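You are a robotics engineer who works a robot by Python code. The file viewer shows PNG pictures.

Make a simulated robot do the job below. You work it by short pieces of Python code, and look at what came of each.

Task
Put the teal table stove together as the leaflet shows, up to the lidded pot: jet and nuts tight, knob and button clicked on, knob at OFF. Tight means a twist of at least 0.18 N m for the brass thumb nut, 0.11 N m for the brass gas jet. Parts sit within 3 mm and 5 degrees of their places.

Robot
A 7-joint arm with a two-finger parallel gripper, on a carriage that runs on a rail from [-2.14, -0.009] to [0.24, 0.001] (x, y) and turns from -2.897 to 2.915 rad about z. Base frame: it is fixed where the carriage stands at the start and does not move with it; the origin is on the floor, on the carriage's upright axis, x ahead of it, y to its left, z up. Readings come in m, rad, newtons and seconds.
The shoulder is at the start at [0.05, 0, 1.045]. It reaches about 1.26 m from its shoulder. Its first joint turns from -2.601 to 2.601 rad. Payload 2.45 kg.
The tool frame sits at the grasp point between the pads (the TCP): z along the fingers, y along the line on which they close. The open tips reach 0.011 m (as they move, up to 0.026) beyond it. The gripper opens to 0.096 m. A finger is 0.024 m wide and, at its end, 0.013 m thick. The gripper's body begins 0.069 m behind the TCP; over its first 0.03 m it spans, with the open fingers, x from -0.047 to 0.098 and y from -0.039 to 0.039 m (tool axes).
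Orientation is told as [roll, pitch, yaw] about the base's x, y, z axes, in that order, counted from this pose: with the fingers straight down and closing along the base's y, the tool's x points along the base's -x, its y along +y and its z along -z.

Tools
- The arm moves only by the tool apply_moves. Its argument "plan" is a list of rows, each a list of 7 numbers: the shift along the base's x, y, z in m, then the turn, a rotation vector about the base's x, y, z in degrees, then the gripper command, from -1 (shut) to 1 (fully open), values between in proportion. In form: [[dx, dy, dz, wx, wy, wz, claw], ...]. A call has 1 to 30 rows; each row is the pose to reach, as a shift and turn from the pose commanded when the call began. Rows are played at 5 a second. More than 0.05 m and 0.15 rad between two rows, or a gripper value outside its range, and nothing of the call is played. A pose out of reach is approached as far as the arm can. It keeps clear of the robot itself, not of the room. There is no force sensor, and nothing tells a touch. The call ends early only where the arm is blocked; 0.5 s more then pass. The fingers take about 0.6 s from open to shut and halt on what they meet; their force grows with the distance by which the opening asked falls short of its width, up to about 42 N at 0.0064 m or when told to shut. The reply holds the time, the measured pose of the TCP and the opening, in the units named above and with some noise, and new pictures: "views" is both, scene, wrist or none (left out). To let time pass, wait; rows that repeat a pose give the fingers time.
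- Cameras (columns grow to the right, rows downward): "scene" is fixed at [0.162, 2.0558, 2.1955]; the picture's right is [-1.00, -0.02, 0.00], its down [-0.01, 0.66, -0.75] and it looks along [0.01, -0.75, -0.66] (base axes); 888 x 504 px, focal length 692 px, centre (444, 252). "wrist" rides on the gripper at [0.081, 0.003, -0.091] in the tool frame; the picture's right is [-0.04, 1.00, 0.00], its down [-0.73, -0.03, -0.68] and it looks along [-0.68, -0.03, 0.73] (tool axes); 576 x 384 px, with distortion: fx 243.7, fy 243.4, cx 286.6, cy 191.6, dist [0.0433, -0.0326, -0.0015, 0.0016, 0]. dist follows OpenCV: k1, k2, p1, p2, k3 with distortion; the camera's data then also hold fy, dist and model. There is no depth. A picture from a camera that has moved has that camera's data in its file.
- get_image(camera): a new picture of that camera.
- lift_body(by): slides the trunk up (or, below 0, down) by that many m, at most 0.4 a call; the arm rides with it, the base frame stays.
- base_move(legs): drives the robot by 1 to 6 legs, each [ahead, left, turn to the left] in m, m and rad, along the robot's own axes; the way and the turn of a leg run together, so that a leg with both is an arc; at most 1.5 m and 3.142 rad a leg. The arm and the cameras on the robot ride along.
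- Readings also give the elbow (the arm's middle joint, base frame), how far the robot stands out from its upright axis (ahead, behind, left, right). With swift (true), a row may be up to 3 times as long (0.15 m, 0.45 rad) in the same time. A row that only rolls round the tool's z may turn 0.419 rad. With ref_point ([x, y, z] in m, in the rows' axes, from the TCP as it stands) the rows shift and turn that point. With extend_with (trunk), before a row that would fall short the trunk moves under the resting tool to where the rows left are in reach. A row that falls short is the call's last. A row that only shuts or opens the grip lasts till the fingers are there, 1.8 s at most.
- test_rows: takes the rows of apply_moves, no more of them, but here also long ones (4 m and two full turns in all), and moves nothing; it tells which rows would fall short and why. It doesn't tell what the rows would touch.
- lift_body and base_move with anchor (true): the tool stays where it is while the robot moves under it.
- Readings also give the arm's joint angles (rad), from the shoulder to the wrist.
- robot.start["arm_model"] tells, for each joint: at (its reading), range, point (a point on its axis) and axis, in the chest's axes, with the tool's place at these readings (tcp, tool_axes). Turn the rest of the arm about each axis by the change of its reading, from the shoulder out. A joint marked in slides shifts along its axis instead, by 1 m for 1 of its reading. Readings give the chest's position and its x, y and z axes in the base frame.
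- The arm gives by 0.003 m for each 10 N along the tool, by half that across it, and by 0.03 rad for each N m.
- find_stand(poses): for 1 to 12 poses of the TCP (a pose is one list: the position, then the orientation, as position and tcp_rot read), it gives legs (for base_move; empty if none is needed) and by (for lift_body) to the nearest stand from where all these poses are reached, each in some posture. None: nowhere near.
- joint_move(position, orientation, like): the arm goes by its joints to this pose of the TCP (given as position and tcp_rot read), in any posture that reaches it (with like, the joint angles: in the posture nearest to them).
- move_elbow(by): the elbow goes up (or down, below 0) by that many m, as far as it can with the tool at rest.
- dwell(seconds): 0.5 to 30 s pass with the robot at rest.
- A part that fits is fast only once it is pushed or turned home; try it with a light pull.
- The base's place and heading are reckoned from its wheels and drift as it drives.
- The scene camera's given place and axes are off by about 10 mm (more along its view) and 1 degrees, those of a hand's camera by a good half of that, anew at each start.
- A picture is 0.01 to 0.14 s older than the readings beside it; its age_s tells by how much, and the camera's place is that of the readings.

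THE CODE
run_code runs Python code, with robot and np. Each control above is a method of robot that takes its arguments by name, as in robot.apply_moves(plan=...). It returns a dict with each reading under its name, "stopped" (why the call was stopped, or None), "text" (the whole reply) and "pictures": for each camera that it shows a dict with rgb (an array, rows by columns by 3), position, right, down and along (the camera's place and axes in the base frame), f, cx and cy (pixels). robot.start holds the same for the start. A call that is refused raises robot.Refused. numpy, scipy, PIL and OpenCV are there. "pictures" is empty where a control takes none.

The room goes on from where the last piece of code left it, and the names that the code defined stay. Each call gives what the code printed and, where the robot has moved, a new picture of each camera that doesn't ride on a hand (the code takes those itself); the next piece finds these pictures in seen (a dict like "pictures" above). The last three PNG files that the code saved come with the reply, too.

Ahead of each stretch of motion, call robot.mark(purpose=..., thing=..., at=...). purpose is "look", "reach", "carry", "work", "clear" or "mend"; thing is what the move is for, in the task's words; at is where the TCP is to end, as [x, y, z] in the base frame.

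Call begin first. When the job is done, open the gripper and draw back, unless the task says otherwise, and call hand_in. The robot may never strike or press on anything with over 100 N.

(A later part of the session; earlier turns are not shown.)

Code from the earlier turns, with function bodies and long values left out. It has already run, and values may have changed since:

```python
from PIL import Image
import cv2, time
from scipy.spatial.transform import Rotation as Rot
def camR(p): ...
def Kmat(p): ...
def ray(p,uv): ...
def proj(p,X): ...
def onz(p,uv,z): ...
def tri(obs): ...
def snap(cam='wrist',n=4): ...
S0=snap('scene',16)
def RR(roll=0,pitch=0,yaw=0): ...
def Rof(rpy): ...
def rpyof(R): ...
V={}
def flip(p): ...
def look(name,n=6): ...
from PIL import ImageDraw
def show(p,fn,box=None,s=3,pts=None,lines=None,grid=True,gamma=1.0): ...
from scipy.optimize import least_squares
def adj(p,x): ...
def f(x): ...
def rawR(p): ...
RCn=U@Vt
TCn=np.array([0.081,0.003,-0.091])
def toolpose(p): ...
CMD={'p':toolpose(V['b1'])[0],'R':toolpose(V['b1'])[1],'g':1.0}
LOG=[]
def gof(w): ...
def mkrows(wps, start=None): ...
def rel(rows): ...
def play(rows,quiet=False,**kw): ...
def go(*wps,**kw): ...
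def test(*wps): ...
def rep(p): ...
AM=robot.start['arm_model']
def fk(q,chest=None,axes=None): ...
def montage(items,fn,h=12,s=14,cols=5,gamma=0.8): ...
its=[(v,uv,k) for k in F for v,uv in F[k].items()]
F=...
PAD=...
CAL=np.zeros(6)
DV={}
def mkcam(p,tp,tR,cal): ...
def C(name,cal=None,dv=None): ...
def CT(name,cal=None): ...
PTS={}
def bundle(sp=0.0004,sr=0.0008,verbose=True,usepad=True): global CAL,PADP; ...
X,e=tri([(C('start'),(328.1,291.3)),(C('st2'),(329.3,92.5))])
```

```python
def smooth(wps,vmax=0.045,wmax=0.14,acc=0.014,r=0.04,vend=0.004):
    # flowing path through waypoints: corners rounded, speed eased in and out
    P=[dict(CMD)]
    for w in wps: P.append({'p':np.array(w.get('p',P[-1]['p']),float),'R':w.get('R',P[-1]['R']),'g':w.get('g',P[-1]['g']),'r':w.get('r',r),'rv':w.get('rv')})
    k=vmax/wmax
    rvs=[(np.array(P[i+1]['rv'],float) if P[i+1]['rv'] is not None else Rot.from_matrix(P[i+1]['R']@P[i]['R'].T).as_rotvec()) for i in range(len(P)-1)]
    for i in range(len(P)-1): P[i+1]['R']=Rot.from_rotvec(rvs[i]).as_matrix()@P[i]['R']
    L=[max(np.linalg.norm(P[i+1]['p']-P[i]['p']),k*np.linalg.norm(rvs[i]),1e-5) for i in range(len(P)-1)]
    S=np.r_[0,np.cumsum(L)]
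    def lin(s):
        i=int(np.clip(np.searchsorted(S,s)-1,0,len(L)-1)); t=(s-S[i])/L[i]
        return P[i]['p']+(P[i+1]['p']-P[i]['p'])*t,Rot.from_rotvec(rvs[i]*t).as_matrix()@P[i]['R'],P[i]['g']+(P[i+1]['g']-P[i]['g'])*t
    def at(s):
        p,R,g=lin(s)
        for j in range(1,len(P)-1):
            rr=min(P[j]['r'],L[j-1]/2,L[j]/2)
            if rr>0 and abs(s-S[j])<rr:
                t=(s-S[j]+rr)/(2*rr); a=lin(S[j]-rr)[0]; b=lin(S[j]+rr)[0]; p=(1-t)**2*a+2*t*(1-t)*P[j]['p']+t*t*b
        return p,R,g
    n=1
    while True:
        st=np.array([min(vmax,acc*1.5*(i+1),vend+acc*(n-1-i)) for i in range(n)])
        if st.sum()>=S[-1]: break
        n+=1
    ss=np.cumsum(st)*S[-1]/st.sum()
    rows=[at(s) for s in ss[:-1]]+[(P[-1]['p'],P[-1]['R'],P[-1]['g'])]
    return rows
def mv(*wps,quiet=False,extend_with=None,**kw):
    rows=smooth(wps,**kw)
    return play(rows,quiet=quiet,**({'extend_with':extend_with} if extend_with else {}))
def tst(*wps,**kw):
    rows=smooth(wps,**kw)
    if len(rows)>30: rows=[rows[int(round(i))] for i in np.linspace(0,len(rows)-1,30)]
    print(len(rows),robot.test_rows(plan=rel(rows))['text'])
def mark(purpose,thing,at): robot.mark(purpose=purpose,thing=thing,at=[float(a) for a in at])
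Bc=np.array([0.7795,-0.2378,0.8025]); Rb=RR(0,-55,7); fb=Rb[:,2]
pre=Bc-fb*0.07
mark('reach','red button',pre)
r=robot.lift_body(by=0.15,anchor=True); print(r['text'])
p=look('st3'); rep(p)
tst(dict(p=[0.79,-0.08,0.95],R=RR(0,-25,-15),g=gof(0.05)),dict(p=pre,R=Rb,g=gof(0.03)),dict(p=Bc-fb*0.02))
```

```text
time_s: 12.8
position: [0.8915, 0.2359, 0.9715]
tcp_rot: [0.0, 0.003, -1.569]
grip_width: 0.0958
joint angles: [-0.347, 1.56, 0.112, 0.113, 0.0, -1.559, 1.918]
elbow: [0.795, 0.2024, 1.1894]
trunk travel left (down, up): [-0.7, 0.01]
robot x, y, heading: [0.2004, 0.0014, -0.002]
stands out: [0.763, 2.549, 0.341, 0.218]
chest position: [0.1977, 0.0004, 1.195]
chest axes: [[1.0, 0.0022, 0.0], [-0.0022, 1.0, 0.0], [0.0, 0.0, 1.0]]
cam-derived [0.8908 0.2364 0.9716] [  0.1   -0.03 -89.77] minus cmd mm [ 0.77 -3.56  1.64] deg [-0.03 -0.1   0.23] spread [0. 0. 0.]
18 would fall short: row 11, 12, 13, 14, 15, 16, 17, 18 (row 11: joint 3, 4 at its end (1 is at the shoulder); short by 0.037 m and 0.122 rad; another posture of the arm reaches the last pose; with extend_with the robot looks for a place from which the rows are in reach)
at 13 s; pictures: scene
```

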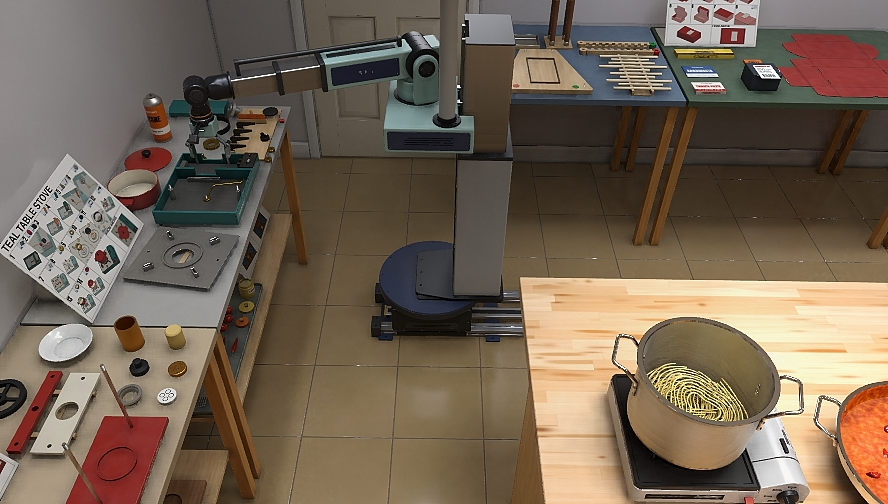

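```python
CH={'p':np.array([0.1975,0.001,1.194]),'ax':[[1,0.0022,0],[-0.0022,1,0],[0,0,1]]}
def ik(p,R,q0):
    def full(x): return np.array([x[0],x[1],x[2]/2,x[2]/2,x[3],x[4],x[5]])
    def f(x):
        pp,RRm=fk(full(x),CH['p'],CH['ax']); return np.r_[pp-p,0.3*Rot.from_matrix(RRm@R.T).as_rotvec()]
    x0=np.array([q0[0],q0[1],q0[2]+q0[3],q0[4],q0[5],q0[6]])
    s=least_squares(f,x0); return full(s.x)
def jcheck(*wps,every=1,**kw):
    q=np.array(LOG[-1][1]['joint angles']); rows=smooth(wps,**kw); Q=[]
    for p,R,g in rows: q=ik(p,R,q); Q.append(q)
    Q=np.array(Q); rg=np.array(AM['range'])
    print(len(rows),'rows; min',Q.min(0).round(2),'max',Q.max(0).round(2),'end',Q[-1].round(2),'OK' if (Q>=rg[:,0]).all() and (Q<=rg[:,1]).all() else 'LIMIT', 'max step',np.abs(np.diff(Q,axis=0)).max(0).round(2) if len(Q)>1 else '')
    return Q
pre=Bc-fb*0.045+np.array([0,0,0.012])
W=[dict(p=[0.83,-0.06,0.93],R=RR(0,-22,-20),g=gof(0.05),r=0.1),dict(p=pre,R=Rb,g=gof(0.03))]
jcheck(*W); tst(*W); print(pre)
W2=W+[dict(p=Bc-fb*0.022),dict(p=[0.79,-0.2,0.87]),dict(p=[0.835,0.129,0.90],R=RR(0,35,0)),dict(p=[0.835,0.129,0.875])]
jcheck(*W2); tst(*W2)
```

```text
17 rows; min [-0.34  1.07 -0.01 -0.01 -0.17 -1.55 -1.65] max [ 0.69  1.56  0.11  0.11  1.2  -0.56  1.85] end [ 0.69  1.07  0.01  0.01  1.2  -0.69 -1.65] LIMIT max step [0.13 0.08 0.01 0.01 0.39 0.18 0.52]
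17 would fall short: row 12, 13, 14, 15, 16, 17 (row 12: joint 3, 4 at its end (1 is at the shoulder); short by 0.02 m and 0.07 rad; another posture of the arm reaches the last pose; with extend_with the robot looks for a place from which the rows are in reach)
[ 0.7429 -0.2423  0.8403]
31 rows; min [-0.34  1.05 -0.01 -0.01 -0.17 -2.01 -1.65] max [ 0.68  1.56  0.14  0.14  1.23 -0.57  1.85] end [-0.18  1.38  0.14  0.14  0.11 -1.98  0.19] LIMIT max step [0.13 0.08 0.02 0.02 0.4  0.18 0.53]
30 would fall short: row 12, 13, 14, 15, 16, 17, 18 (row 12: joint 3, 4 at its end (1 is at the shoulder); short by 0.027 m and 0.087 rad; another posture of the arm reaches the last pose; with extend_with the robot looks for a place from which the rows are in reach)
at 13 s; pictures: scene
```

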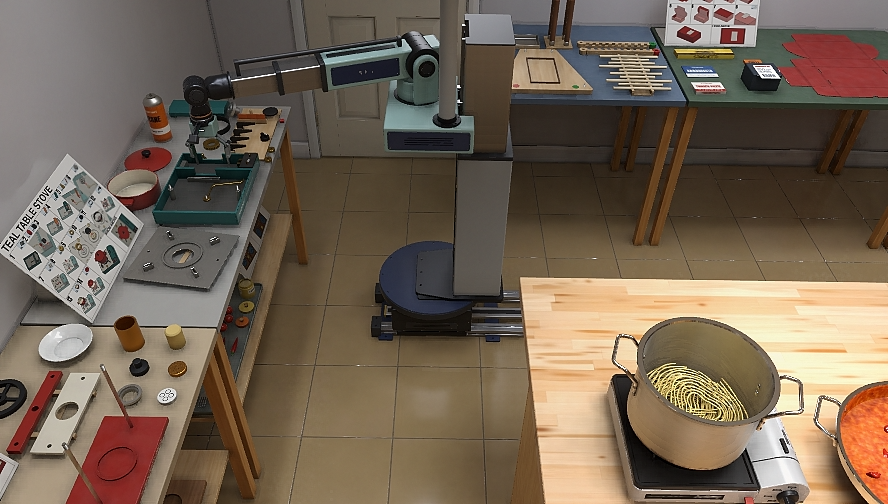

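```python
Rb=RR(0,-57,7); fb=Rb[:,2]
pre=Bc-fb*0.045+np.array([0,0,0.010])
W=[dict(p=[0.83,-0.16,0.92],R=RR(0,-12,-10),g=gof(0.05),r=0.08),dict(p=pre,R=Rb,g=gof(0.03))]
Q=jcheck(*W); print(pre)
t=robot.test_rows(plan=rel(smooth(W)))['text']; print(t)
if 'every row' in t:
    mark('reach','red button',pre)
    mv(*W); p=look('bt1',8); rep(p); show(p,'w0.png')
```

```text
19 rows; min [-0.33  1.04  0.    0.   -0.06 -1.55 -1.73] max [ 0.7   1.56  0.11  0.11  1.28 -0.64  1.84] end [ 0.7   1.04  0.01  0.01  1.28 -0.7  -1.73] OK max step [0.08 0.08 0.01 0.01 0.32 0.16 0.38]
[ 0.742  -0.2424  0.837 ]
every row is in reach
t 17.1 cmd [ 0.742  -0.2424  0.837 ] [  0. -57.   7.] read [0.7434, -0.2467, 0.8402] [  0.06 -57.01   7.22] w 0.03 q [0.714, 1.049, 0.007, 0.01, 1.276, -0.709, -1.731]
cam-derived [ 0.7414 -0.245   0.8377] [ -0.02 -57.13   7.17] minus cmd mm [-0.61 -2.57  0.73] deg [ 0.01 -0.13  0.16] spread [0. 0. 0.]
at 17 s; pictures: scene, w0.png
```

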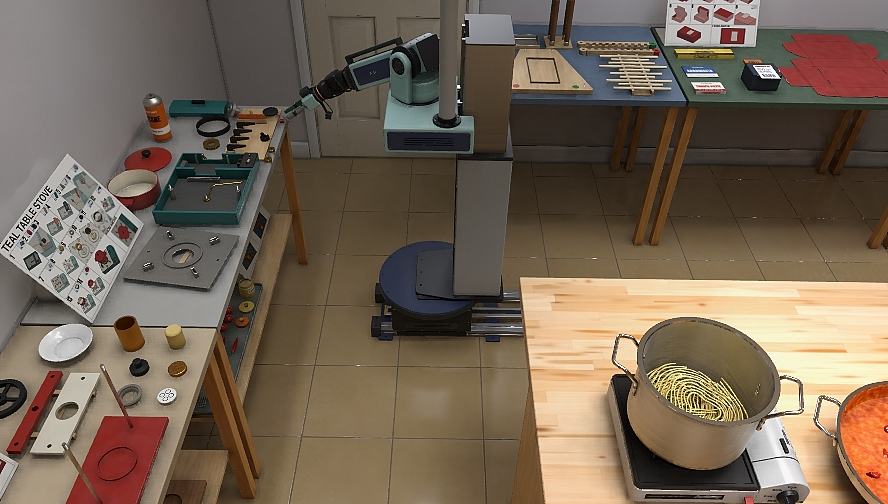

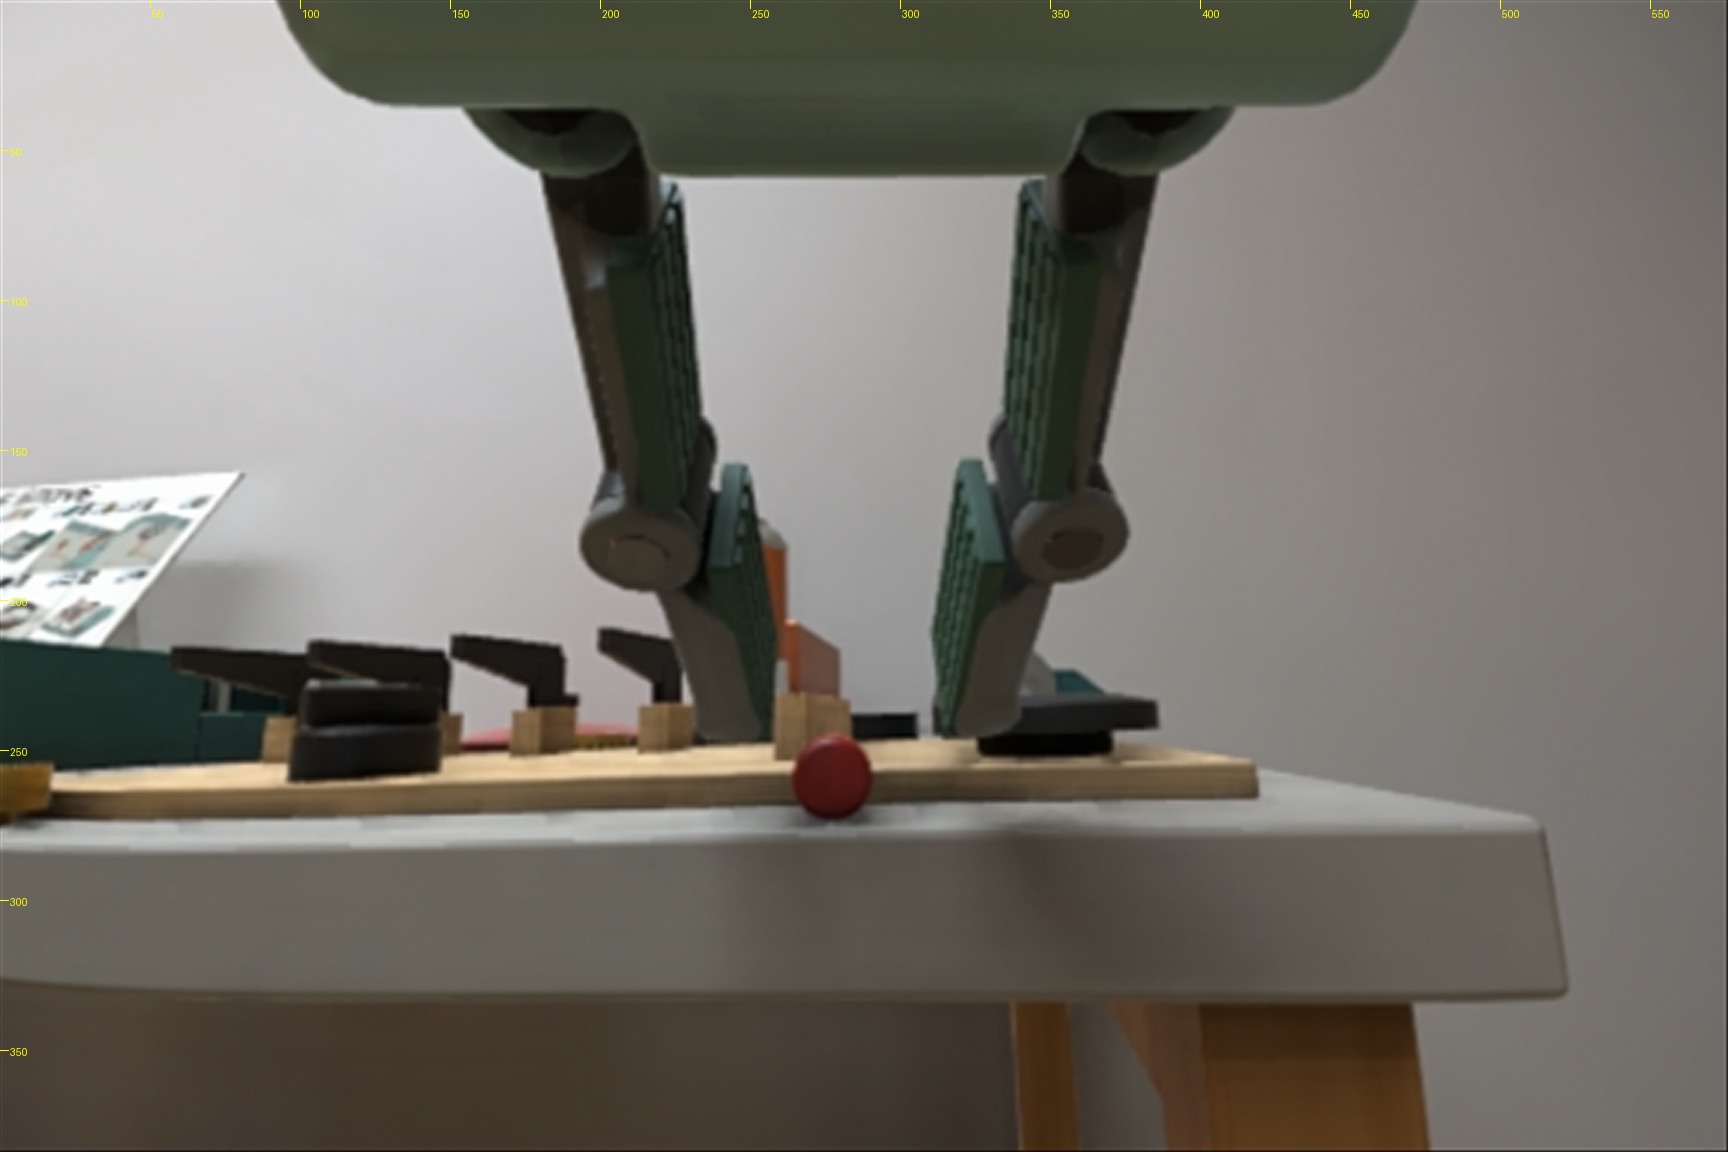

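```python
G={'brd_nr':{'bt1':(418.5,253.5),'start':(391.5,275.7)},
 'tab_c':{'bt1':(513,273.5),'start':(424.5,300)},
 'leaf_tr':{'bt1':(82,157.3),'leaf':(503,166.5)},
 'sup4':{'bt1':(200.5,209.5),'start':(261.2,224.5),'st1':(546,304),'st2':(297.5,92)},
 'sup3':{'bt1':(151.5,211.7),'start':(224.5,225.5),'st1':(496.5,309),'st2':(299.5,104.5)},
 'sup2':{'bt1':(103.5,213.7),'st1':(443,312),'st2':(302,119)},
 'sh_n':{'bt1':(263.5,207),'start':(310,238),'st2':(306,79.3)},
 'brd_nl':{'start':(124,287)},
 }
its=[(v,uv,k) for k in G for v,uv in G[k].items()]
montage(its,'w0.png')
show(V['bt1'],'w1.png',box=(220,140,350,280),s=9,gamma=0.6)
```

```text
at 17 s; pictures: w0.png, w1.png
```

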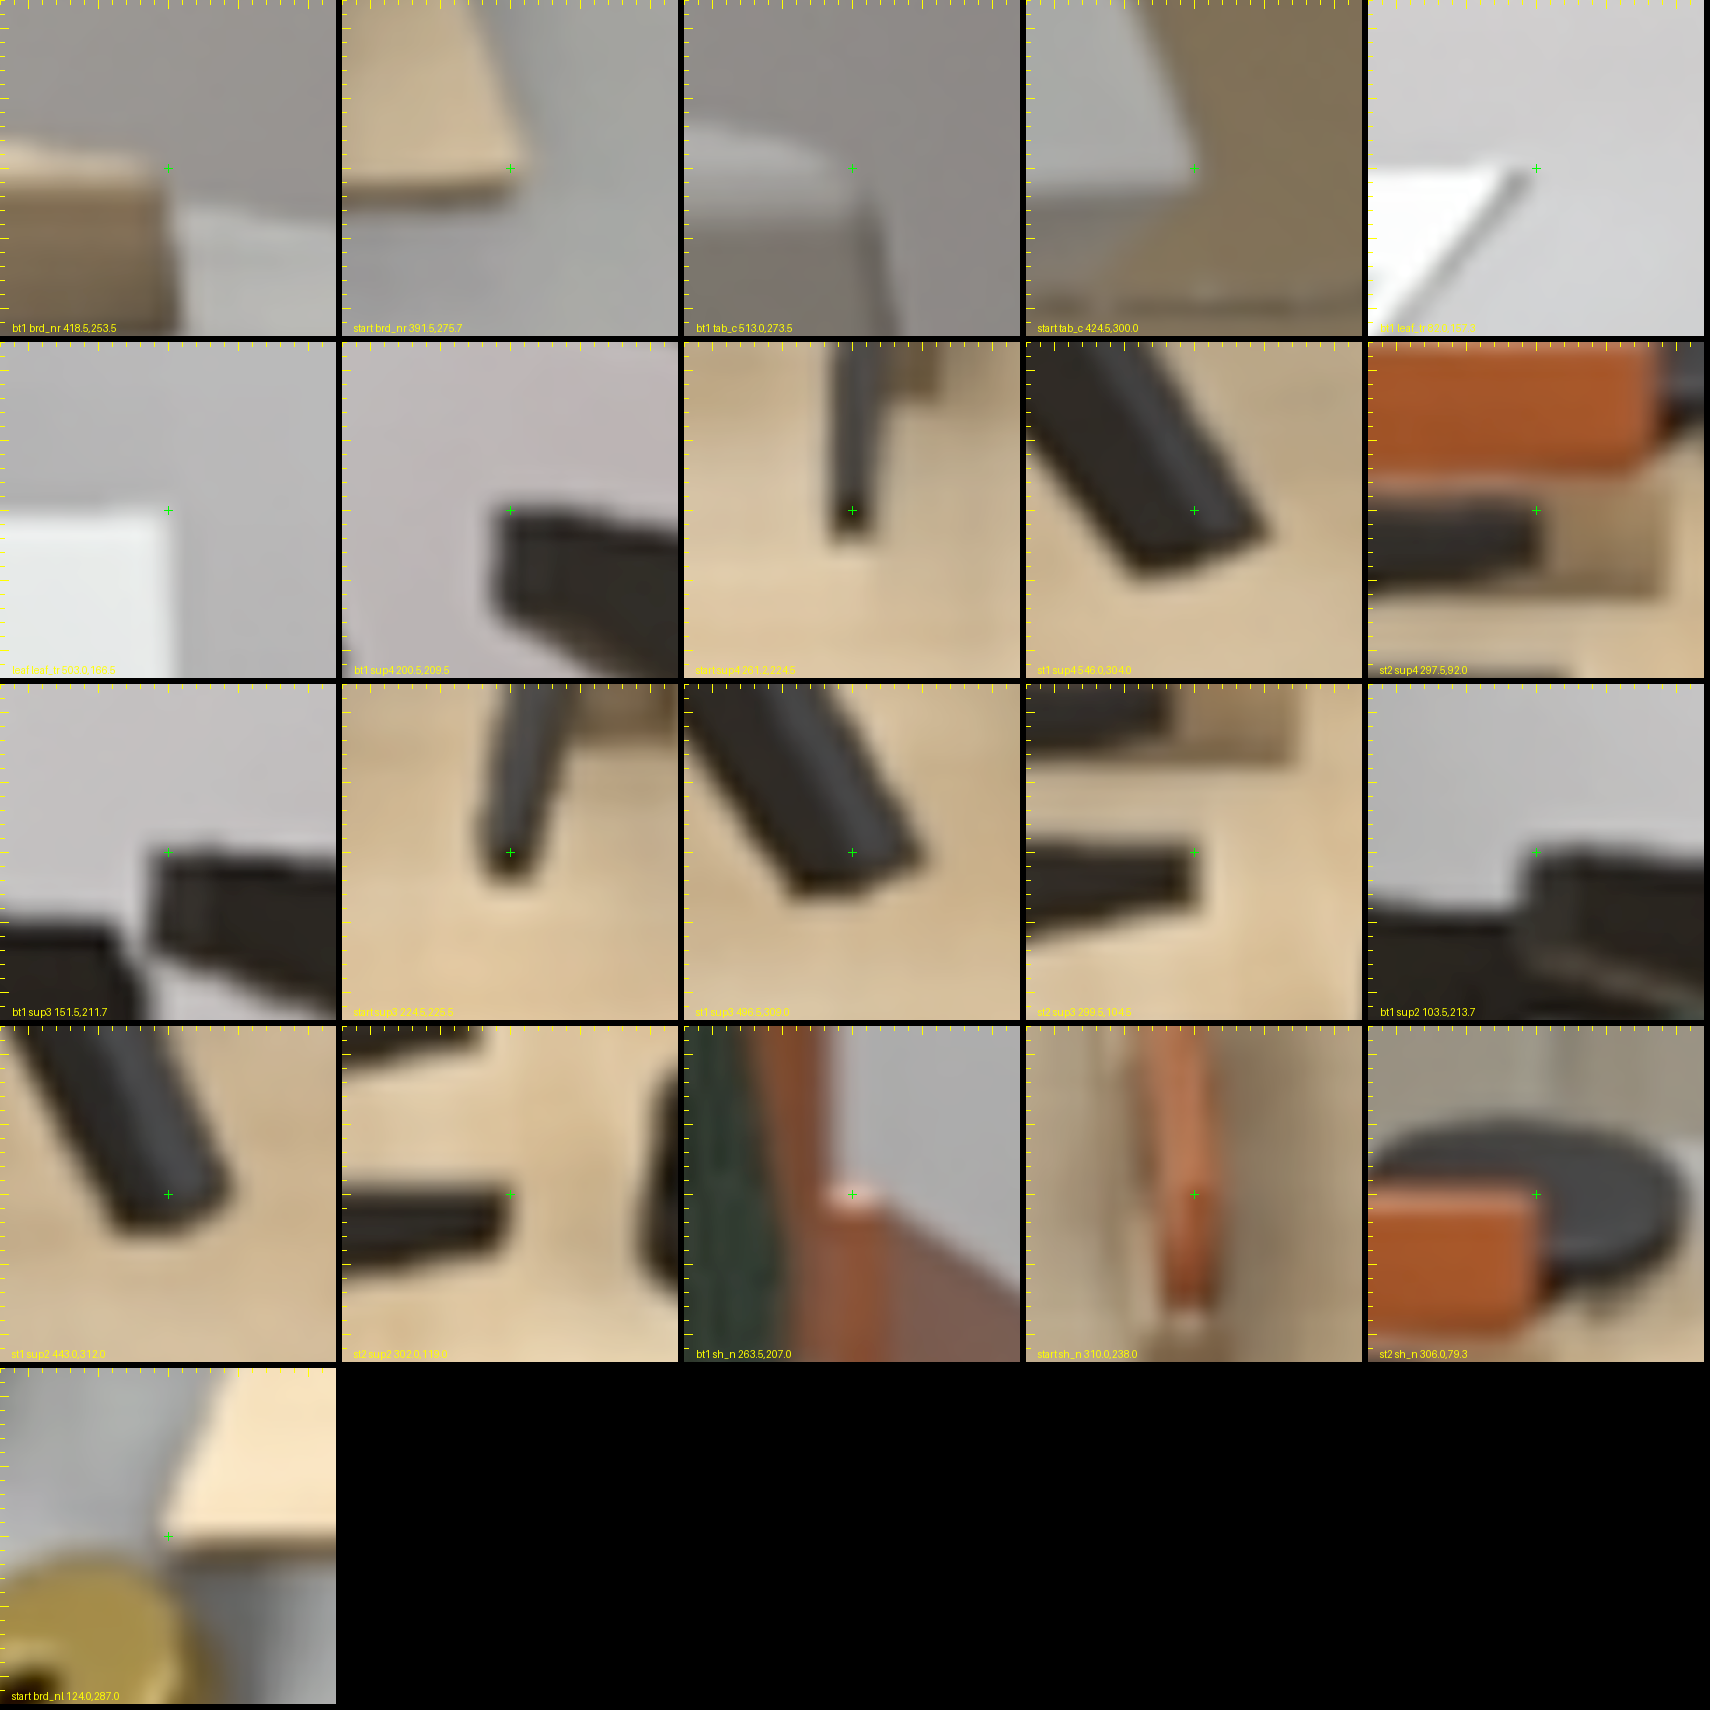

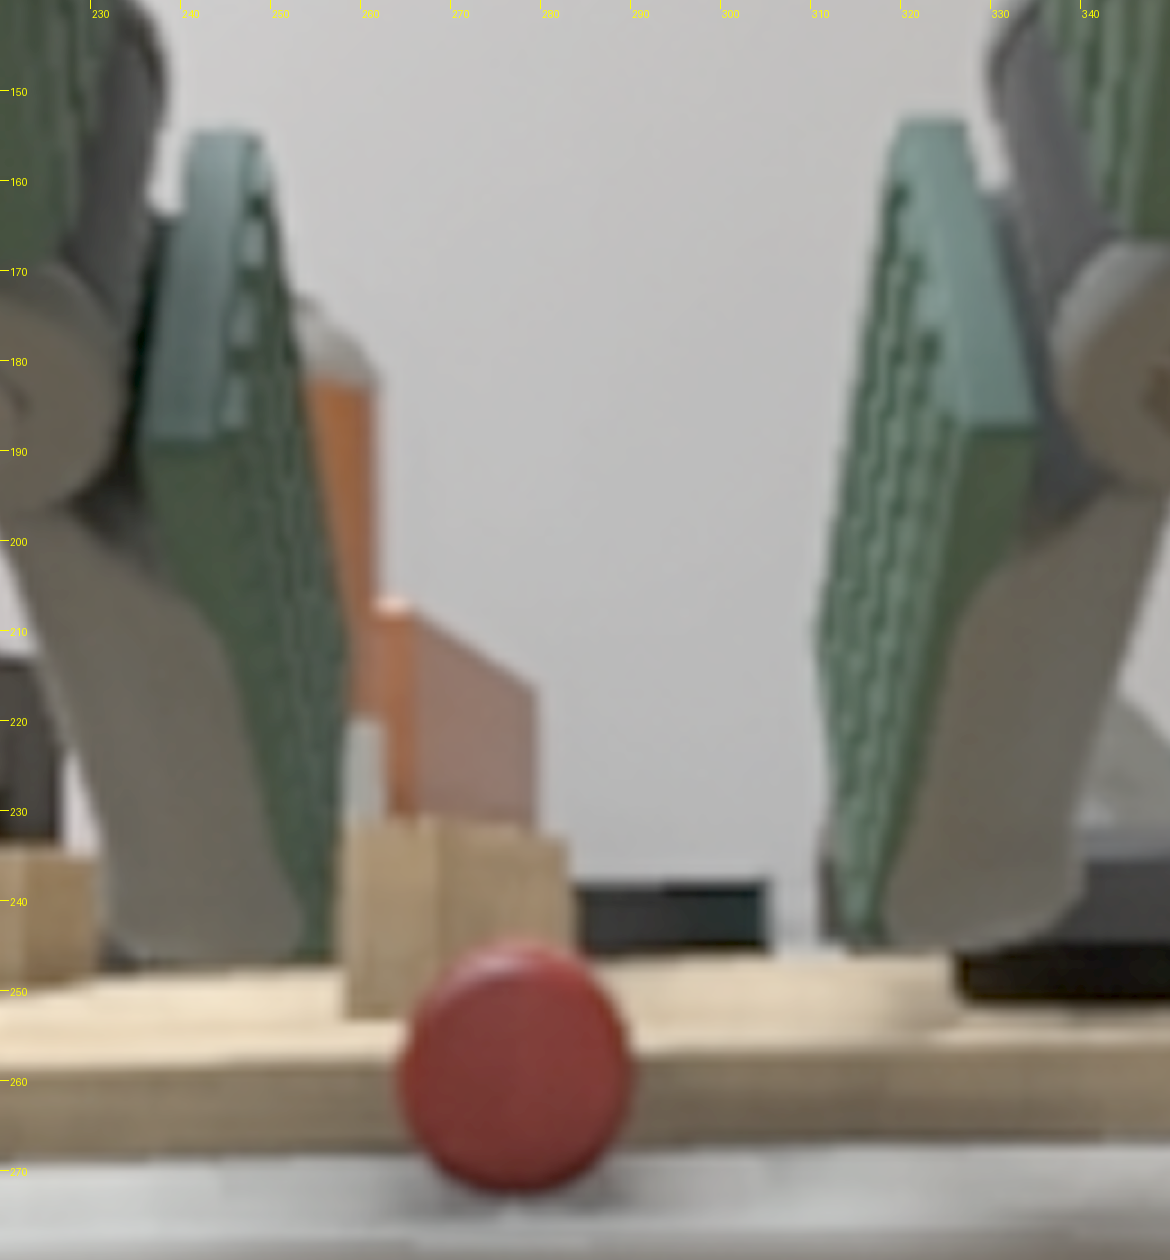

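```python
F.update({'brd_nr':{'bt1':(418.4,254.3),'start':(393.3,276.1)},
 'leaf_tr':{'bt1':(80.3,157.0),'leaf':(503,166.4)},
 'sup4':{'bt1':(200.8,209.4),'start':(261.2,224.0),'st1':(549.8,305.9),'st2':(298.1,91.6)},
 'sup3':{'bt1':(151.4,211.4),'start':(224.0,225.0),'st1':(500,309.9),'st2':(300,104.2)},
 'sup2':{'bt1':(103.9,213.3),'st1':(445.8,312.3),'st2':(302,118.8)},
 'sh_n':{'bt1':(263.6,206.8),'st2':(306.2,79.3)}})
PADS=[(0.0958,0.011,0.0006,PAD),(0.030,0.0252,0.001,[((-1,1,0),(248.8,154.3)),((-1,1,1),(259,212)),((1,1,1),(256,246.5)),((1,1,0),(244.5,188.7)),
     ((-1,-1,0),(319.7,153)),((-1,-1,1),(310.3,210.5)),((1,-1,1),(313.5,245.2)),((1,-1,0),(326.7,187))])]
def bundle(sp=0.0004,sr=0.0008,verbose=True,usepad=True,only=None):
    global CAL,PADP
    views=sorted({v for k in F if len(F[k])>1 for v in F[k]}); keys=[k for k in F if len(F[k])>1]
    X0=np.array([tri([(C(v),uv) for v,uv in F[k].items()])[0] for k in keys])
    nv=len(views); npad=3+3*len(PADS); o=6+npad
    def padres(cal,pad):
        c=CT('leaf',cal); out=[]
        for j,(w,zt_,sz,obs) in enumerate(PADS):
            yt,yp,zz=pad[3+3*j:6+3*j]
            P=np.array([[a*(pad[0] if t else pad[1])/2,b*(yt if t else yp),zz if t else zz-pad[2]] for (a,b,t),uv in obs])
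            out.append(proj(c,P)-np.array([uv for _,uv in obs]))
        return out
    def f(x):
        cal=x[:6]; pad=x[6:o]; dv=x[o:o+6*nv].reshape(nv,6); X=x[o+6*nv:].reshape(-1,3); res=[]
        for i,v in enumerate(views):
            c=C(v,cal,dv[i]); idx=[j for j,k in enumerate(keys) if v in F[k]]
            res.append(((proj(c,X[idx])-np.array([F[keys[j]][v] for j in idx]))/0.35).ravel())
        res+=[(e/(0.5 if usepad else 50)).ravel() for e in padres(cal,pad)]
        res+= [cal[:3]/0.01,cal[3:]/0.005,[(pad[0]-0.023)/0.002,(pad[1]-pad[0])/0.001,(pad[2]-0.04)/0.1]]
        for j,(w,zt_,sz,obs) in enumerate(PADS): res.append([(pad[3+3*j]-w/2)/0.0015,(pad[4+3*j]-w/2)/0.0015,(pad[5+3*j]-zt_)/sz])
        for i,v in enumerate(views): res+=[dv[i,:3]/(0.002 if v=='start' else sr),dv[i,3:]/(np.array([0.003,0.002,sp]) if v=='start' else sp)]
        return np.concatenate(res)
    x0=np.r_[CAL,0.023,0.023,0.04,np.concatenate([[w/2,w/2,z] for w,z,_,_ in PADS]),np.concatenate([DV.get(v,np.zeros(6)) for v in views]),X0.ravel()]
    s=least_squares(f,x0,x_scale=0.001,loss='soft_l1',f_scale=2)
    cov=np.linalg.inv(s.jac.T@s.jac); sd=np.sqrt(np.diag(cov))
    CAL=s.x[:6].copy(); PADP=s.x[6:o]
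    for i,v in enumerate(views): DV[v]=s.x[o+6*i:o+6+6*i].copy()
    X=s.x[o+6*nv:].reshape(-1,3); SD=sd[o+6*nv:].reshape(-1,3)
    for k,x in zip(keys,X): PTS[k]=x.copy()
    print('cal deg',np.degrees(CAL[:3]),'+-',np.degrees(sd[:3]),'mm',CAL[3:]*1e3,'+-',sd[3:6]*1e3,'pad',PADP,'cost',2*s.cost,len(s.fun)-len(s.x))
    if verbose:
        for v in views: print(v,np.degrees(DV[v][:3]).round(3),(DV[v][3:]*1e3).round(2))
        for k,x,e in zip(keys,X,SD):
            if only is None or k in only: print(k,x,(e*1e3).round(1),{v:tuple((proj(C(v),x)[0]-uv).round(1).tolist()) for v,uv in F[k].items()})
        for e in padres(CAL,PADP): print(e.round(1).tolist())
bundle(usepad=False,verbose=False)
bundle()
```

```text
cal deg [1.2486 0.9944 0.3698] +- [0.1512 0.3051 0.1599] mm [ -4.8683   1.3703 -45.9387] +- [1.4888 0.9409 3.1625] pad [0.023  0.023  0.0912 0.048  0.0479 0.011  0.015  0.015  0.0252] cost 1421.3429452824632 75
cal deg [ 0.7411 -0.5338  0.0811] +- [0.1005 0.1496 0.1122] mm [ 0.1393 -0.2175 -1.7425] +- [0.8831 0.311  1.6051] pad [0.0238 0.0231 0.044  0.0494 0.0505 0.008  0.0156 0.0169 0.0234] cost 1657.8115672987908 75
b1 [ 0.032 -0.018 -0.015] [0.29 0.35 0.03]
bt1 [ 0.007 -0.014  0.014] [-1.1  -0.08 -0.37]
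leaf [0.015 0.006 0.002] [-0.01  0.13 -0.33]
st1 [-0.661  0.031  0.014] [1.19 0.12 0.93]
st2 [ 0.007 -0.006  0.035] [-0.31 -0.73  0.88]
start [-0.054 -0.093 -0.271] [ 0.46  1.51 -0.86]
jstud [0.9292 0.2693 0.8274] [0.5 1.  1.7] {'st1': (0.1, -0.1), 'st2': (0.1, 0.0)}
fstud [0.8193 0.269  0.8725] [0.6 1.  1.6] {'st1': (0.2, -0.2), 'st2': (0.3, 0.1)}
bstem [0.8198 0.1284 0.8701] [0.7 0.7 1.3] {'st1': (-0.2, -0.1), 'st2': (-0.2, -0.5), 'start': (0.0, 0.6)}
kstem [0.8198 0.082  0.8712] [0.7 0.7 1.3] {'st1': (-0.4, 0.0), 'st2': (0.1, -0.9), 'start': (0.3, 0.2)}
pan_fr [0.8426 0.0584 0.8615] [0.7 0.7 1.3] {'st1': (-0.7, 0.3), 'st2': (0.1, -1.5), 'start': (0.5, -0.2)}
pan_nr [0.7989 0.0593 0.8607] [0.9 0.8 1.3] {'st2': (-0.2, -0.1), 'start': (-0.1, 0.1)}
rstud [1.0401 0.2696 0.8693] [1.  0.8 1.5] {'st2': (0.2, 0.2), 'start': (0.2, -1.3)}
jet [1.0062 0.0243 0.8293] [0.7 0.8 1.4] {'st1': (-0.6, 0.5), 'st2': (-0.2, -1.1), 'b1': (0.1, 0.1)}
brd_fl [0.9425 0.0221 0.8115] [0.8 0.8 1.5] {'st1': (0.0, 0.0), 'b1': (-0.0, -0.0)}
brd_fr [ 0.9447 -0.3283  0.8081] [1.4 1.5 2.5] {'start': (0.3, -0.1), 'b1': (-0.2, 0.1)}
nut1 [ 0.7778 -0.0361  0.8154] [1.  0.8 1.4] {'start': (-0.0, 0.0), 'st2': (-0.1, -0.0)}
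peg [ 0.9035 -0.2869  0.8251] [1.2 1.1 2.1] {'start': (0.2, -0.1), 'b1': (-0.1, 0.0)}
bodyc [1.0573 0.0582 0.8574] [0.9 0.7 1.5] {'st1': (0.1, 0.5), 'b1': (-0.1, -0.4)}
lidk [1.1967 0.0391 0.8398] [1.2 1.  1.6] {'start': (0.2, -0.2), 'st1': (-0.6, 1.0), 'st2': (-0.1, -0.5)}
white [ 0.8066 -0.1034  0.8382] [1.1 0.9 1.7] {'start': (0.6, -1.3), 'st1': (-0.8, 0.6), 'st2': (0.7, -2.7)}
brd_nr [ 0.7949 -0.328   0.8056] [1.6 1.  0.8] {'bt1': (0.2, -0.1), 'start': (-0.6, -0.0)}
leaf_tr [1.2405 0.3904 1.0689] [1.5 1.9 1.5] {'bt1': (0.3, -2.5), 'leaf': (-0.1, 0.2)}
sup4 [ 0.855  -0.1484  0.8483] [1.1 0.9 1. ] {'bt1': (0.1, 0.3), 'start': (-2.1, 0.8), 'st1': (31.1, -1.8), 'st2': (-0.1, 2.2)}
sup3 [ 0.8553 -0.0968  0.8484] [1.  1.2 1. ] {'bt1': (0.0, 0.3), 'start': (-3.0, 0.8), 'st1': (37.0, -1.4), 'st2': (-0.3, 2.5)}
sup2 [ 0.8557 -0.0444  0.8487] [1.  1.8 1. ] {'bt1': (-1.1, 0.3), 'st1': (39.6, -1.3), 'st2': (-0.3, 3.3)}
sh_n [ 0.8328 -0.2163  0.8462] [1.4 0.7 1. ] {'bt1': (0.1, -0.3), 'st2': (-0.0, 1.0)}
[[-0.2, -0.3], [-0.3, 0.3], [-0.1, 0.4], [0.6, -0.8], [-0.2, 0.5], [-0.4, 1.6], [-0.2, 0.5], [0.6, -0.3]]
[[-0.2, -0.2], [-0.4, -0.4], [0.6, -0.1], [0.2, 0.6], [-0.1, 0.0], [-0.5, -0.2], [0.7, -0.6], [0.1, 0.6]]
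at 17 s; pictures: none, as the robot has not moved
```

```python
F['sup4'].pop('st1'); F['sup3']['st1']=(549.8,305.9); F['sup2']['st1']=(500,309.9)
F['sup1']={'st1':(445.8,312.3),'st2':(304.7,135.5),'bt1':(58.5,215.3)}
DV.clear(); CAL=np.zeros(6)
bundle(usepad=False,verbose=False)
bundle()
```

```text
cal deg [ 0.4993 -0.81   -0.0037] +- [0.0829 0.0873 0.112 ] mm [-0.748  -1.653   3.2078] +- [0.6773 0.6838 1.2779] pad [0.023  0.023  0.0436 0.0479 0.0479 0.011  0.015  0.015  0.0252] cost 40.4717267117231 76
cal deg [ 0.5381 -0.8     0.0114] +- [0.0649 0.0773 0.0782] mm [-1.2674 -0.7163  3.9031] +- [0.546  0.1918 0.7706] pad [0.0234 0.0227 0.0427 0.0482 0.0495 0.0107 0.0152 0.0165 0.0258] cost 69.07347877848822 76
b1 [0.027 0.02  0.021] [-0.45  0.61 -0.2 ]
bt1 [ 0.016 -0.014 -0.019] [ 0.   -0.66  0.13]
leaf [0.007 0.003 0.001] [-0.    0.06 -0.14]
st1 [-0.03  -0.009 -0.039] [ 0.76 -0.42 -0.1 ]
st2 [ 0.    -0.004  0.048] [-0.17  0.31  0.51]
start [-0.021 -0.01  -0.076] [ 0.33  1.3  -0.13]
jstud [0.9289 0.269  0.8274] [0.5 0.6 1. ] {'st1': (-0.0, 0.0), 'st2': (-0.0, -0.0)}
fstud [0.8209 0.2686 0.8701] [0.5 0.6 0.8] {'st1': (0.2, -0.2), 'st2': (0.5, 0.1)}
bstem [0.8213 0.1297 0.867 ] [0.5 0.5 0.7] {'st1': (-0.1, 0.0), 'st2': (-0.2, -0.2), 'start': (0.0, 0.1)}
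kstem [0.8214 0.0838 0.8673] [0.5 0.5 0.7] {'st1': (-0.0, -0.1), 'st2': (0.0, -0.1), 'start': (0.0, 0.1)}
pan_fr [0.844  0.0605 0.8573] [0.5 0.5 0.7] {'st1': (-0.2, 0.0), 'st2': (-0.0, -0.4), 'start': (0.1, 0.1)}
pan_nr [0.8003 0.0601 0.8572] [0.6 0.6 0.7] {'st2': (-0.0, -0.0), 'start': (-0.0, 0.0)}
rstud [1.0377 0.2694 0.8678] [0.8 0.6 0.9] {'st2': (0.1, 0.1), 'start': (0.1, -0.6)}
jet [1.0073 0.0256 0.8246] [0.6 0.6 0.8] {'st1': (0.5, -0.1), 'st2': (-0.6, 0.2), 'b1': (-0.1, 0.4)}
brd_fl [0.9446 0.0244 0.8045] [0.6 0.6 0.9] {'st1': (-0.0, -0.0), 'b1': (0.0, 0.0)}
brd_fr [ 0.946  -0.3257  0.8056] [1.1 1.2 2. ] {'start': (0.2, -0.1), 'b1': (-0.1, 0.1)}
nut1 [ 0.7794 -0.0356  0.8121] [0.7 0.6 0.8] {'start': (0.0, -0.0), 'st2': (0.0, 0.0)}
peg [ 0.9052 -0.285   0.8221] [0.9 0.9 1.7] {'start': (0.2, -0.1), 'b1': (-0.1, 0.0)}
bodyc [1.059 0.06  0.852] [0.8 0.6 0.9] {'st1': (0.0, 0.1), 'b1': (-0.0, -0.1)}
lidk [1.1945 0.0412 0.8383] [1.  0.7 0.9] {'start': (-0.0, 0.3), 'st1': (-0.1, 0.2), 'st2': (-0.1, -0.2)}
white [ 0.8091 -0.101   0.8301] [0.7 0.6 0.7] {'start': (-0.0, -0.0), 'st1': (0.1, -0.1), 'st2': (0.0, 0.3)}
brd_nr [ 0.7959 -0.3253  0.8053] [1.1 0.7 0.5] {'bt1': (0.1, -0.1), 'start': (-0.3, -0.0)}
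leaf_tr [1.2439 0.3911 1.0649] [1.  1.2 0.8] {'bt1': (0.1, -0.3), 'leaf': (-0.0, 0.1)}
sup4 [ 0.8558 -0.1505  0.8479] [0.7 0.6 0.6] {'bt1': (0.1, -0.1), 'start': (-0.0, -0.0), 'st2': (0.1, 0.2)}
sup3 [ 0.856  -0.1002  0.848 ] [0.6 0.5 0.6] {'bt1': (0.2, 0.0), 'start': (-0.3, -0.0), 'st1': (0.1, 0.1), 'st2': (-0.1, 0.0)}
sup2 [ 0.8559 -0.0502  0.848 ] [0.6 0.6 0.6] {'bt1': (-0.1, 0.1), 'st1': (0.0, -0.1), 'st2': (0.1, -0.2)}
sh_n [ 0.8342 -0.2169  0.8449] [1.1 0.6 0.6] {'bt1': (-0.0, 0.0), 'st2': (0.0, -0.0)}
sup1 [ 0.8558 -0.0003  0.8482] [0.5 0.6 0.7] {'st1': (0.0, 0.0), 'st2': (-0.1, 0.0), 'bt1': (-0.0, -0.0)}
[[-0.2, 0.1], [-0.1, 0.1], [-0.1, 0.3], [0.3, -0.5], [-0.5, 0.2], [-0.3, 1.2], [0.0, 0.2], [0.5, -0.6]]
[[-0.3, -0.1], [-0.3, -0.5], [0.7, -0.2], [-0.1, 0.7], [-0.3, -0.0], [-0.4, -0.4], [0.9, -0.7], [-0.1, 0.5]]
at 17 s; pictures: none, as the robot has not moved
```

```python
from scipy.ndimage import map_coordinates, gaussian_filter1d
from scipy.spatial import ConvexHull
def basis(a):
    a=np.array(a,float);a/=np.linalg.norm(a); u=np.cross(a,[0,1,0]) if abs(a[1])<0.9 else np.cross(a,[1,0,0])
    u=-u/np.linalg.norm(u); return u,np.cross(a,u),a     # for a=+z: u=+x, v=+y
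def circ(c,r,a=(0,0,1),t0=0,t1=360,n=72):
    u,v,a=basis(a); t=np.radians(np.linspace(t0,t1,n+1)); return np.array(c,float)+r*(np.outer(np.cos(t),u)+np.outer(np.sin(t),v))
def rev(c,prof,a=(0,0,1)):
    a=np.array(a,float);a/=np.linalg.norm(a); return np.vstack([circ(np.array(c)+a*h,r,a) for r,h in prof])
def hull(cam,P):
    uv=proj(cam,P); h=ConvexHull(uv).vertices; return uv[np.r_[h,h[0]]]
def seg(cam,a,b,n=8): return proj(cam,np.linspace(a,b,n))
def resample(L,ds):
    d=np.r_[0,np.cumsum(np.linalg.norm(np.diff(L,axis=0),axis=1))]; n=max(2,int(d[-1]/ds)); s=(np.arange(n)+0.5)*d[-1]/n
    f=lambda s:np.c_[np.interp(s,d,L[:,0]),np.interp(s,d,L[:,1])]
    T=f(s+0.3)-f(s-0.3); T/=np.linalg.norm(T,axis=1)[:,None]+1e-12; return f(s),np.c_[T[:,1],-T[:,0]]
def sdist(L,Q):
    a=L[:-1];d=L[1:]-a; l2=(d*d).sum(1)+1e-12
    w=Q[:,None]-a[None]; t=np.clip((w*d).sum(2)/l2,0,1); e=w-t[...,None]*d; D=(e*e).sum(2); j=D.argmin(1); i=np.arange(len(Q))
    cr=(w[i,j,0]*d[j,1]-w[i,j,1]*d[j,0])/np.sqrt(l2[j])
    ends=((j==0)&(t[i,j]==0))|((j==len(a)-1)&(t[i,j]==1))
    return np.where(ends,cr,np.sign(cr)*np.sqrt(D[i,j]))
def findedges(img,L,rng,ds=1.5,thr=4,keep=None):
    Pn,N=resample(L,ds); t=np.arange(-rng-1,rng+1.01,0.25)
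    X=Pn[:,None]+t[None,:,None]*N[:,None]
    v=np.stack([map_coordinates(img[...,c].astype(float),[X[...,1],X[...,0]],order=3,mode='nearest') for c in range(3)],-1)
    g=np.linalg.norm(gaussian_filter1d(v,1.5,axis=1,order=1,mode='nearest'),axis=2)*4
    out=[]
    for i in range(len(Pn)):
        gi=g[i]; k=np.where((gi[1:-1]>gi[:-2])&(gi[1:-1]>=gi[2:]))[0]+1; k=k[np.abs(t[k])<=rng]
        if len(k)==0: continue
        k=k[np.argmax(gi[k]*np.exp(-0.5*(t[k]/rng)**2))]
        if gi[k]<thr: continue
        dd=0.5*(gi[k-1]-gi[k+1])/(gi[k-1]-2*gi[k]+gi[k+1]); q=Pn[i]+(t[k]+dd*0.25)*N[i]
        if not(1<q[0]<img.shape[1]-2 and 1<q[1]<img.shape[0]-2): continue
        if keep is None or keep(*q): out.append(q)
    return np.array(out).reshape(-1,2)
def efit(model,x0,cams,prior=None,rngs=(3,2,1.2),keep=None,fn='fit.png',thr=4,pad=10,gamma=0.75,size=560):
    # model(x,name,cam)->list of 2D polylines ; cams: dict name->cam
    x=np.array(x0,float); x0=x.copy(); keep=keep or {}
    for rng in rngs:
        E={n:[findedges(c['rgb'],L,rng,keep=keep.get(n),thr=thr) for L in model(x,n,c)] for n,c in cams.items()}
        def f(x):
            r=[sdist(L,Q)/0.5 for n,c in cams.items() for L,Q in zip(model(x,n,c),E[n]) if len(Q)]
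            if prior is not None: r.append(3*(x-x0)/np.array(prior))
            return np.concatenate(r)
        s=least_squares(f,x,x_scale=0.001,diff_step=None,loss='soft_l1',f_scale=1); x=s.x
    try: sd=3*np.sqrt(np.diag(np.linalg.inv(s.jac.T@s.jac)))
    except Exception: sd=x*0
    print('fit',x,'sd',sd,'rms px',(0.5*np.sqrt(np.mean(s.fun**2))).round(2),'n',len(s.fun))
    if fn: overlay({n:(c,model(x,n,c),np.vstack(E[n])) for n,c in cams.items()},fn,pad,gamma,size)
    return x
def overlay(D,fn,pad=10,gamma=0.75,size=560):
    tiles=[]
    for n,(c,Ls,Ep) in D.items():
        A_=np.vstack(Ls); lo=np.maximum(A_.min(0)-pad,-5); hi=np.minimum(A_.max(0)+pad,[c['rgb'].shape[1]+5,c['rgb'].shape[0]+5]); ctr=(lo+hi)/2; h=max(hi-lo)/2; s=size/(2*h); o=ctr-h
        out=cv2.warpAffine(c['rgb'],np.array([[s,0,-o[0]*s],[0,s,-o[1]*s]]),(size,size),flags=cv2.INTER_CUBIC); out=(255*(out/255.)**gamma).astype(np.uint8)
        J=Image.fromarray(out); d=ImageDraw.Draw(J)
        for L in Ls: d.line([tuple(q) for q in (L-o)*s],fill=(255,0,255))
        if Ep is not None:
            for q in (Ep-o)*s: d.ellipse([q[0]-1,q[1]-1,q[0]+1,q[1]+1],fill=(0,255,0))
        st=10 if h<60 else 50
        for u in range(int(o[0]//st+1)*st,int(o[0]+2*h),st): d.text(((u-o[0])*s+2,6),str(u),fill=(255,255,0)); d.line([((u-o[0])*s,0),((u-o[0])*s,6)],fill=(255,255,0))
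        for u in range(int(o[1]//st+1)*st,int(o[1]+2*h),st): d.text((8,(u-o[1])*s-4),str(u),fill=(255,255,0)); d.line([(0,(u-o[1])*s),(6,(u-o[1])*s)],fill=(255,255,0))
        d.text((30,size-14),n,fill=(255,255,0)); tiles.append(J)
    cols=min(len(tiles),max(1,1800//size)); I=Image.new('RGB',(cols*(size+4),((len(tiles)+cols-1)//cols)*(size+4)))
    for i,J in enumerate(tiles): I.paste(J,((i%cols)*(size+4),(i//cols)*(size+4)))
    I.save(fn)
def CS(*names): return {n:C(n) for n in names}
def btn(x,n,c):
    a=np.array([np.cos(x[3]),np.sin(x[3]),0]); r,L=x[4],x[5]
    return [hull(c,rev(x[:3],[(r-0.001,-L/2),(r,-L/2+0.001),(r,L/2)],a))]
xb=efit(btn,[0.7785,-0.236,0.8065,0.12,0.007,0.018],CS('start','st2','bt1'),prior=[.01,.01,.01,.3,.003,.005])
```

```text
fit [ 0.778  -0.2359  0.8056  0.1703  0.0076  0.0155] sd [0.0006 0.0002 0.0002 0.0356 0.0001 0.0011] rms px 0.49 n 111
at 17 s; pictures: fit.png
```

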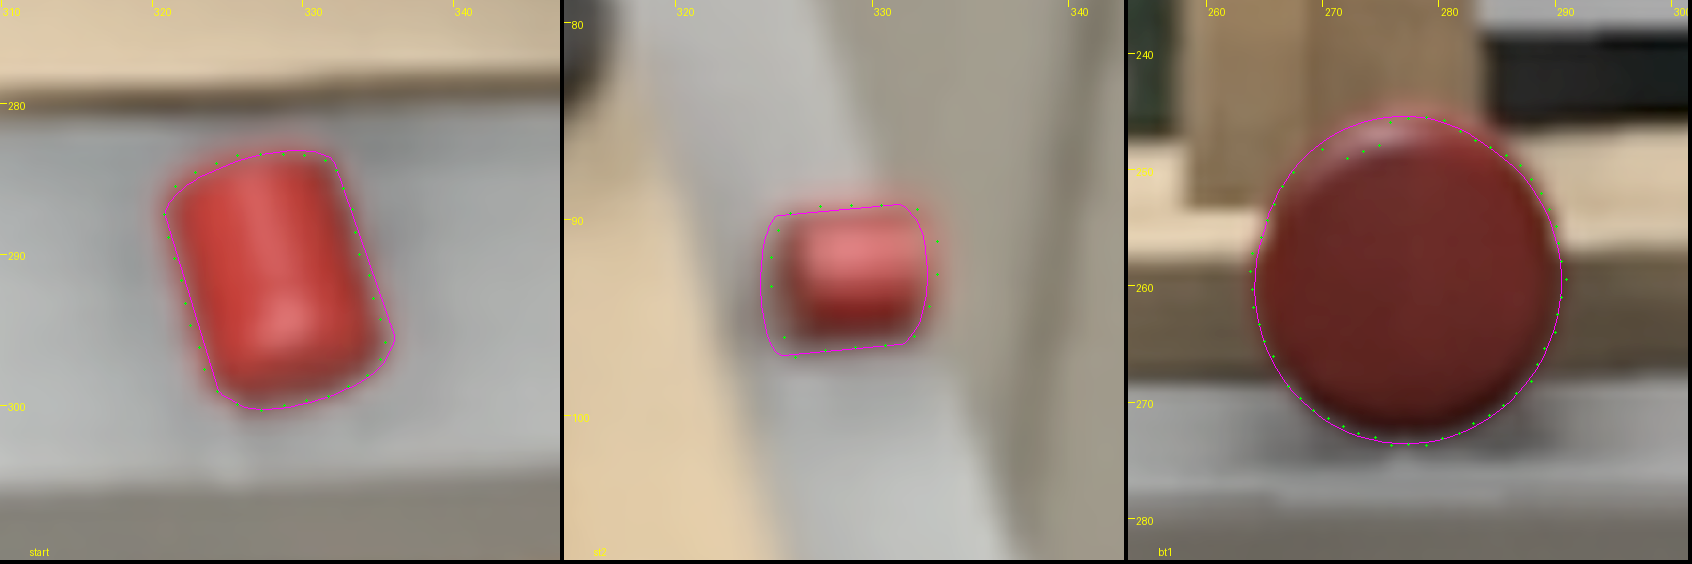

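```python
ERR={'p':np.zeros(3),'r':np.zeros(3)}
def pose(upd=True,pr=True):
    p=flip(robot.get_image(camera='wrist')['pictures']['wrist']); tp,tR=toolpose(p)
    e=tp-CMD['p']; er=Rot.from_matrix(tR@CMD['R'].T).as_rotvec()
    if upd: ERR['p']=e; ERR['r']=er
    if pr: print('pose',tp,np.degrees(rpyof(tR)).round(2),'err mm',(e*1e3).round(2),'deg',np.degrees(er).round(2))
    return tp,tR
ZT=0.7978
Bc=xb[:3].copy(); yb=9.5; ab=np.array([np.cos(np.radians(yb)),np.sin(np.radians(yb)),0])
Rb=RR(0,-57,yb); fb=Rb[:,2]
Pg=Bc+ab*0.0018+np.array([0,0,0.0036])-fb*0.026; print(Pg)
pose()
mark('reach','red button',Pg)
mv(dict(p=Pg+[0,0,0.002]-ERR['p']*[1,0.5,1],R=Rb),acc=0.006,vend=0.002)
p=look('bt2'); tp,tR=pose(); print('to go',(Pg-tp)*1e3); show(p,'w0.png',box=(200,130,370,290),s=7,gamma=0.7,pts=proj(C('bt2'),[Bc-ab*0.008]))
```

```text
[ 0.7583 -0.2393  0.8234]
pose [ 0.7414 -0.245   0.8377] [ -0.02 -57.13   7.17] err mm [-0.61 -2.57  0.73] deg [ 0.01 -0.13  0.16]
t 18.4 cmd [ 0.7589 -0.238   0.8247] [  0.  -57.    9.5] read [0.7578, -0.2429, 0.8287] [ -0.06 -57.12   9.57] w 0.03 q [0.693, 1.045, 0.017, 0.019, 1.274, -0.724, -1.742]
pose [ 0.7589 -0.2417  0.8283] [ -0.03 -57.18   9.42] err mm [-0.03 -3.74  3.67] deg [ 0.02 -0.18 -0.11]
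to go [-0.5838  2.4556 -4.9423]
at 18 s; pictures: scene, w0.png
```

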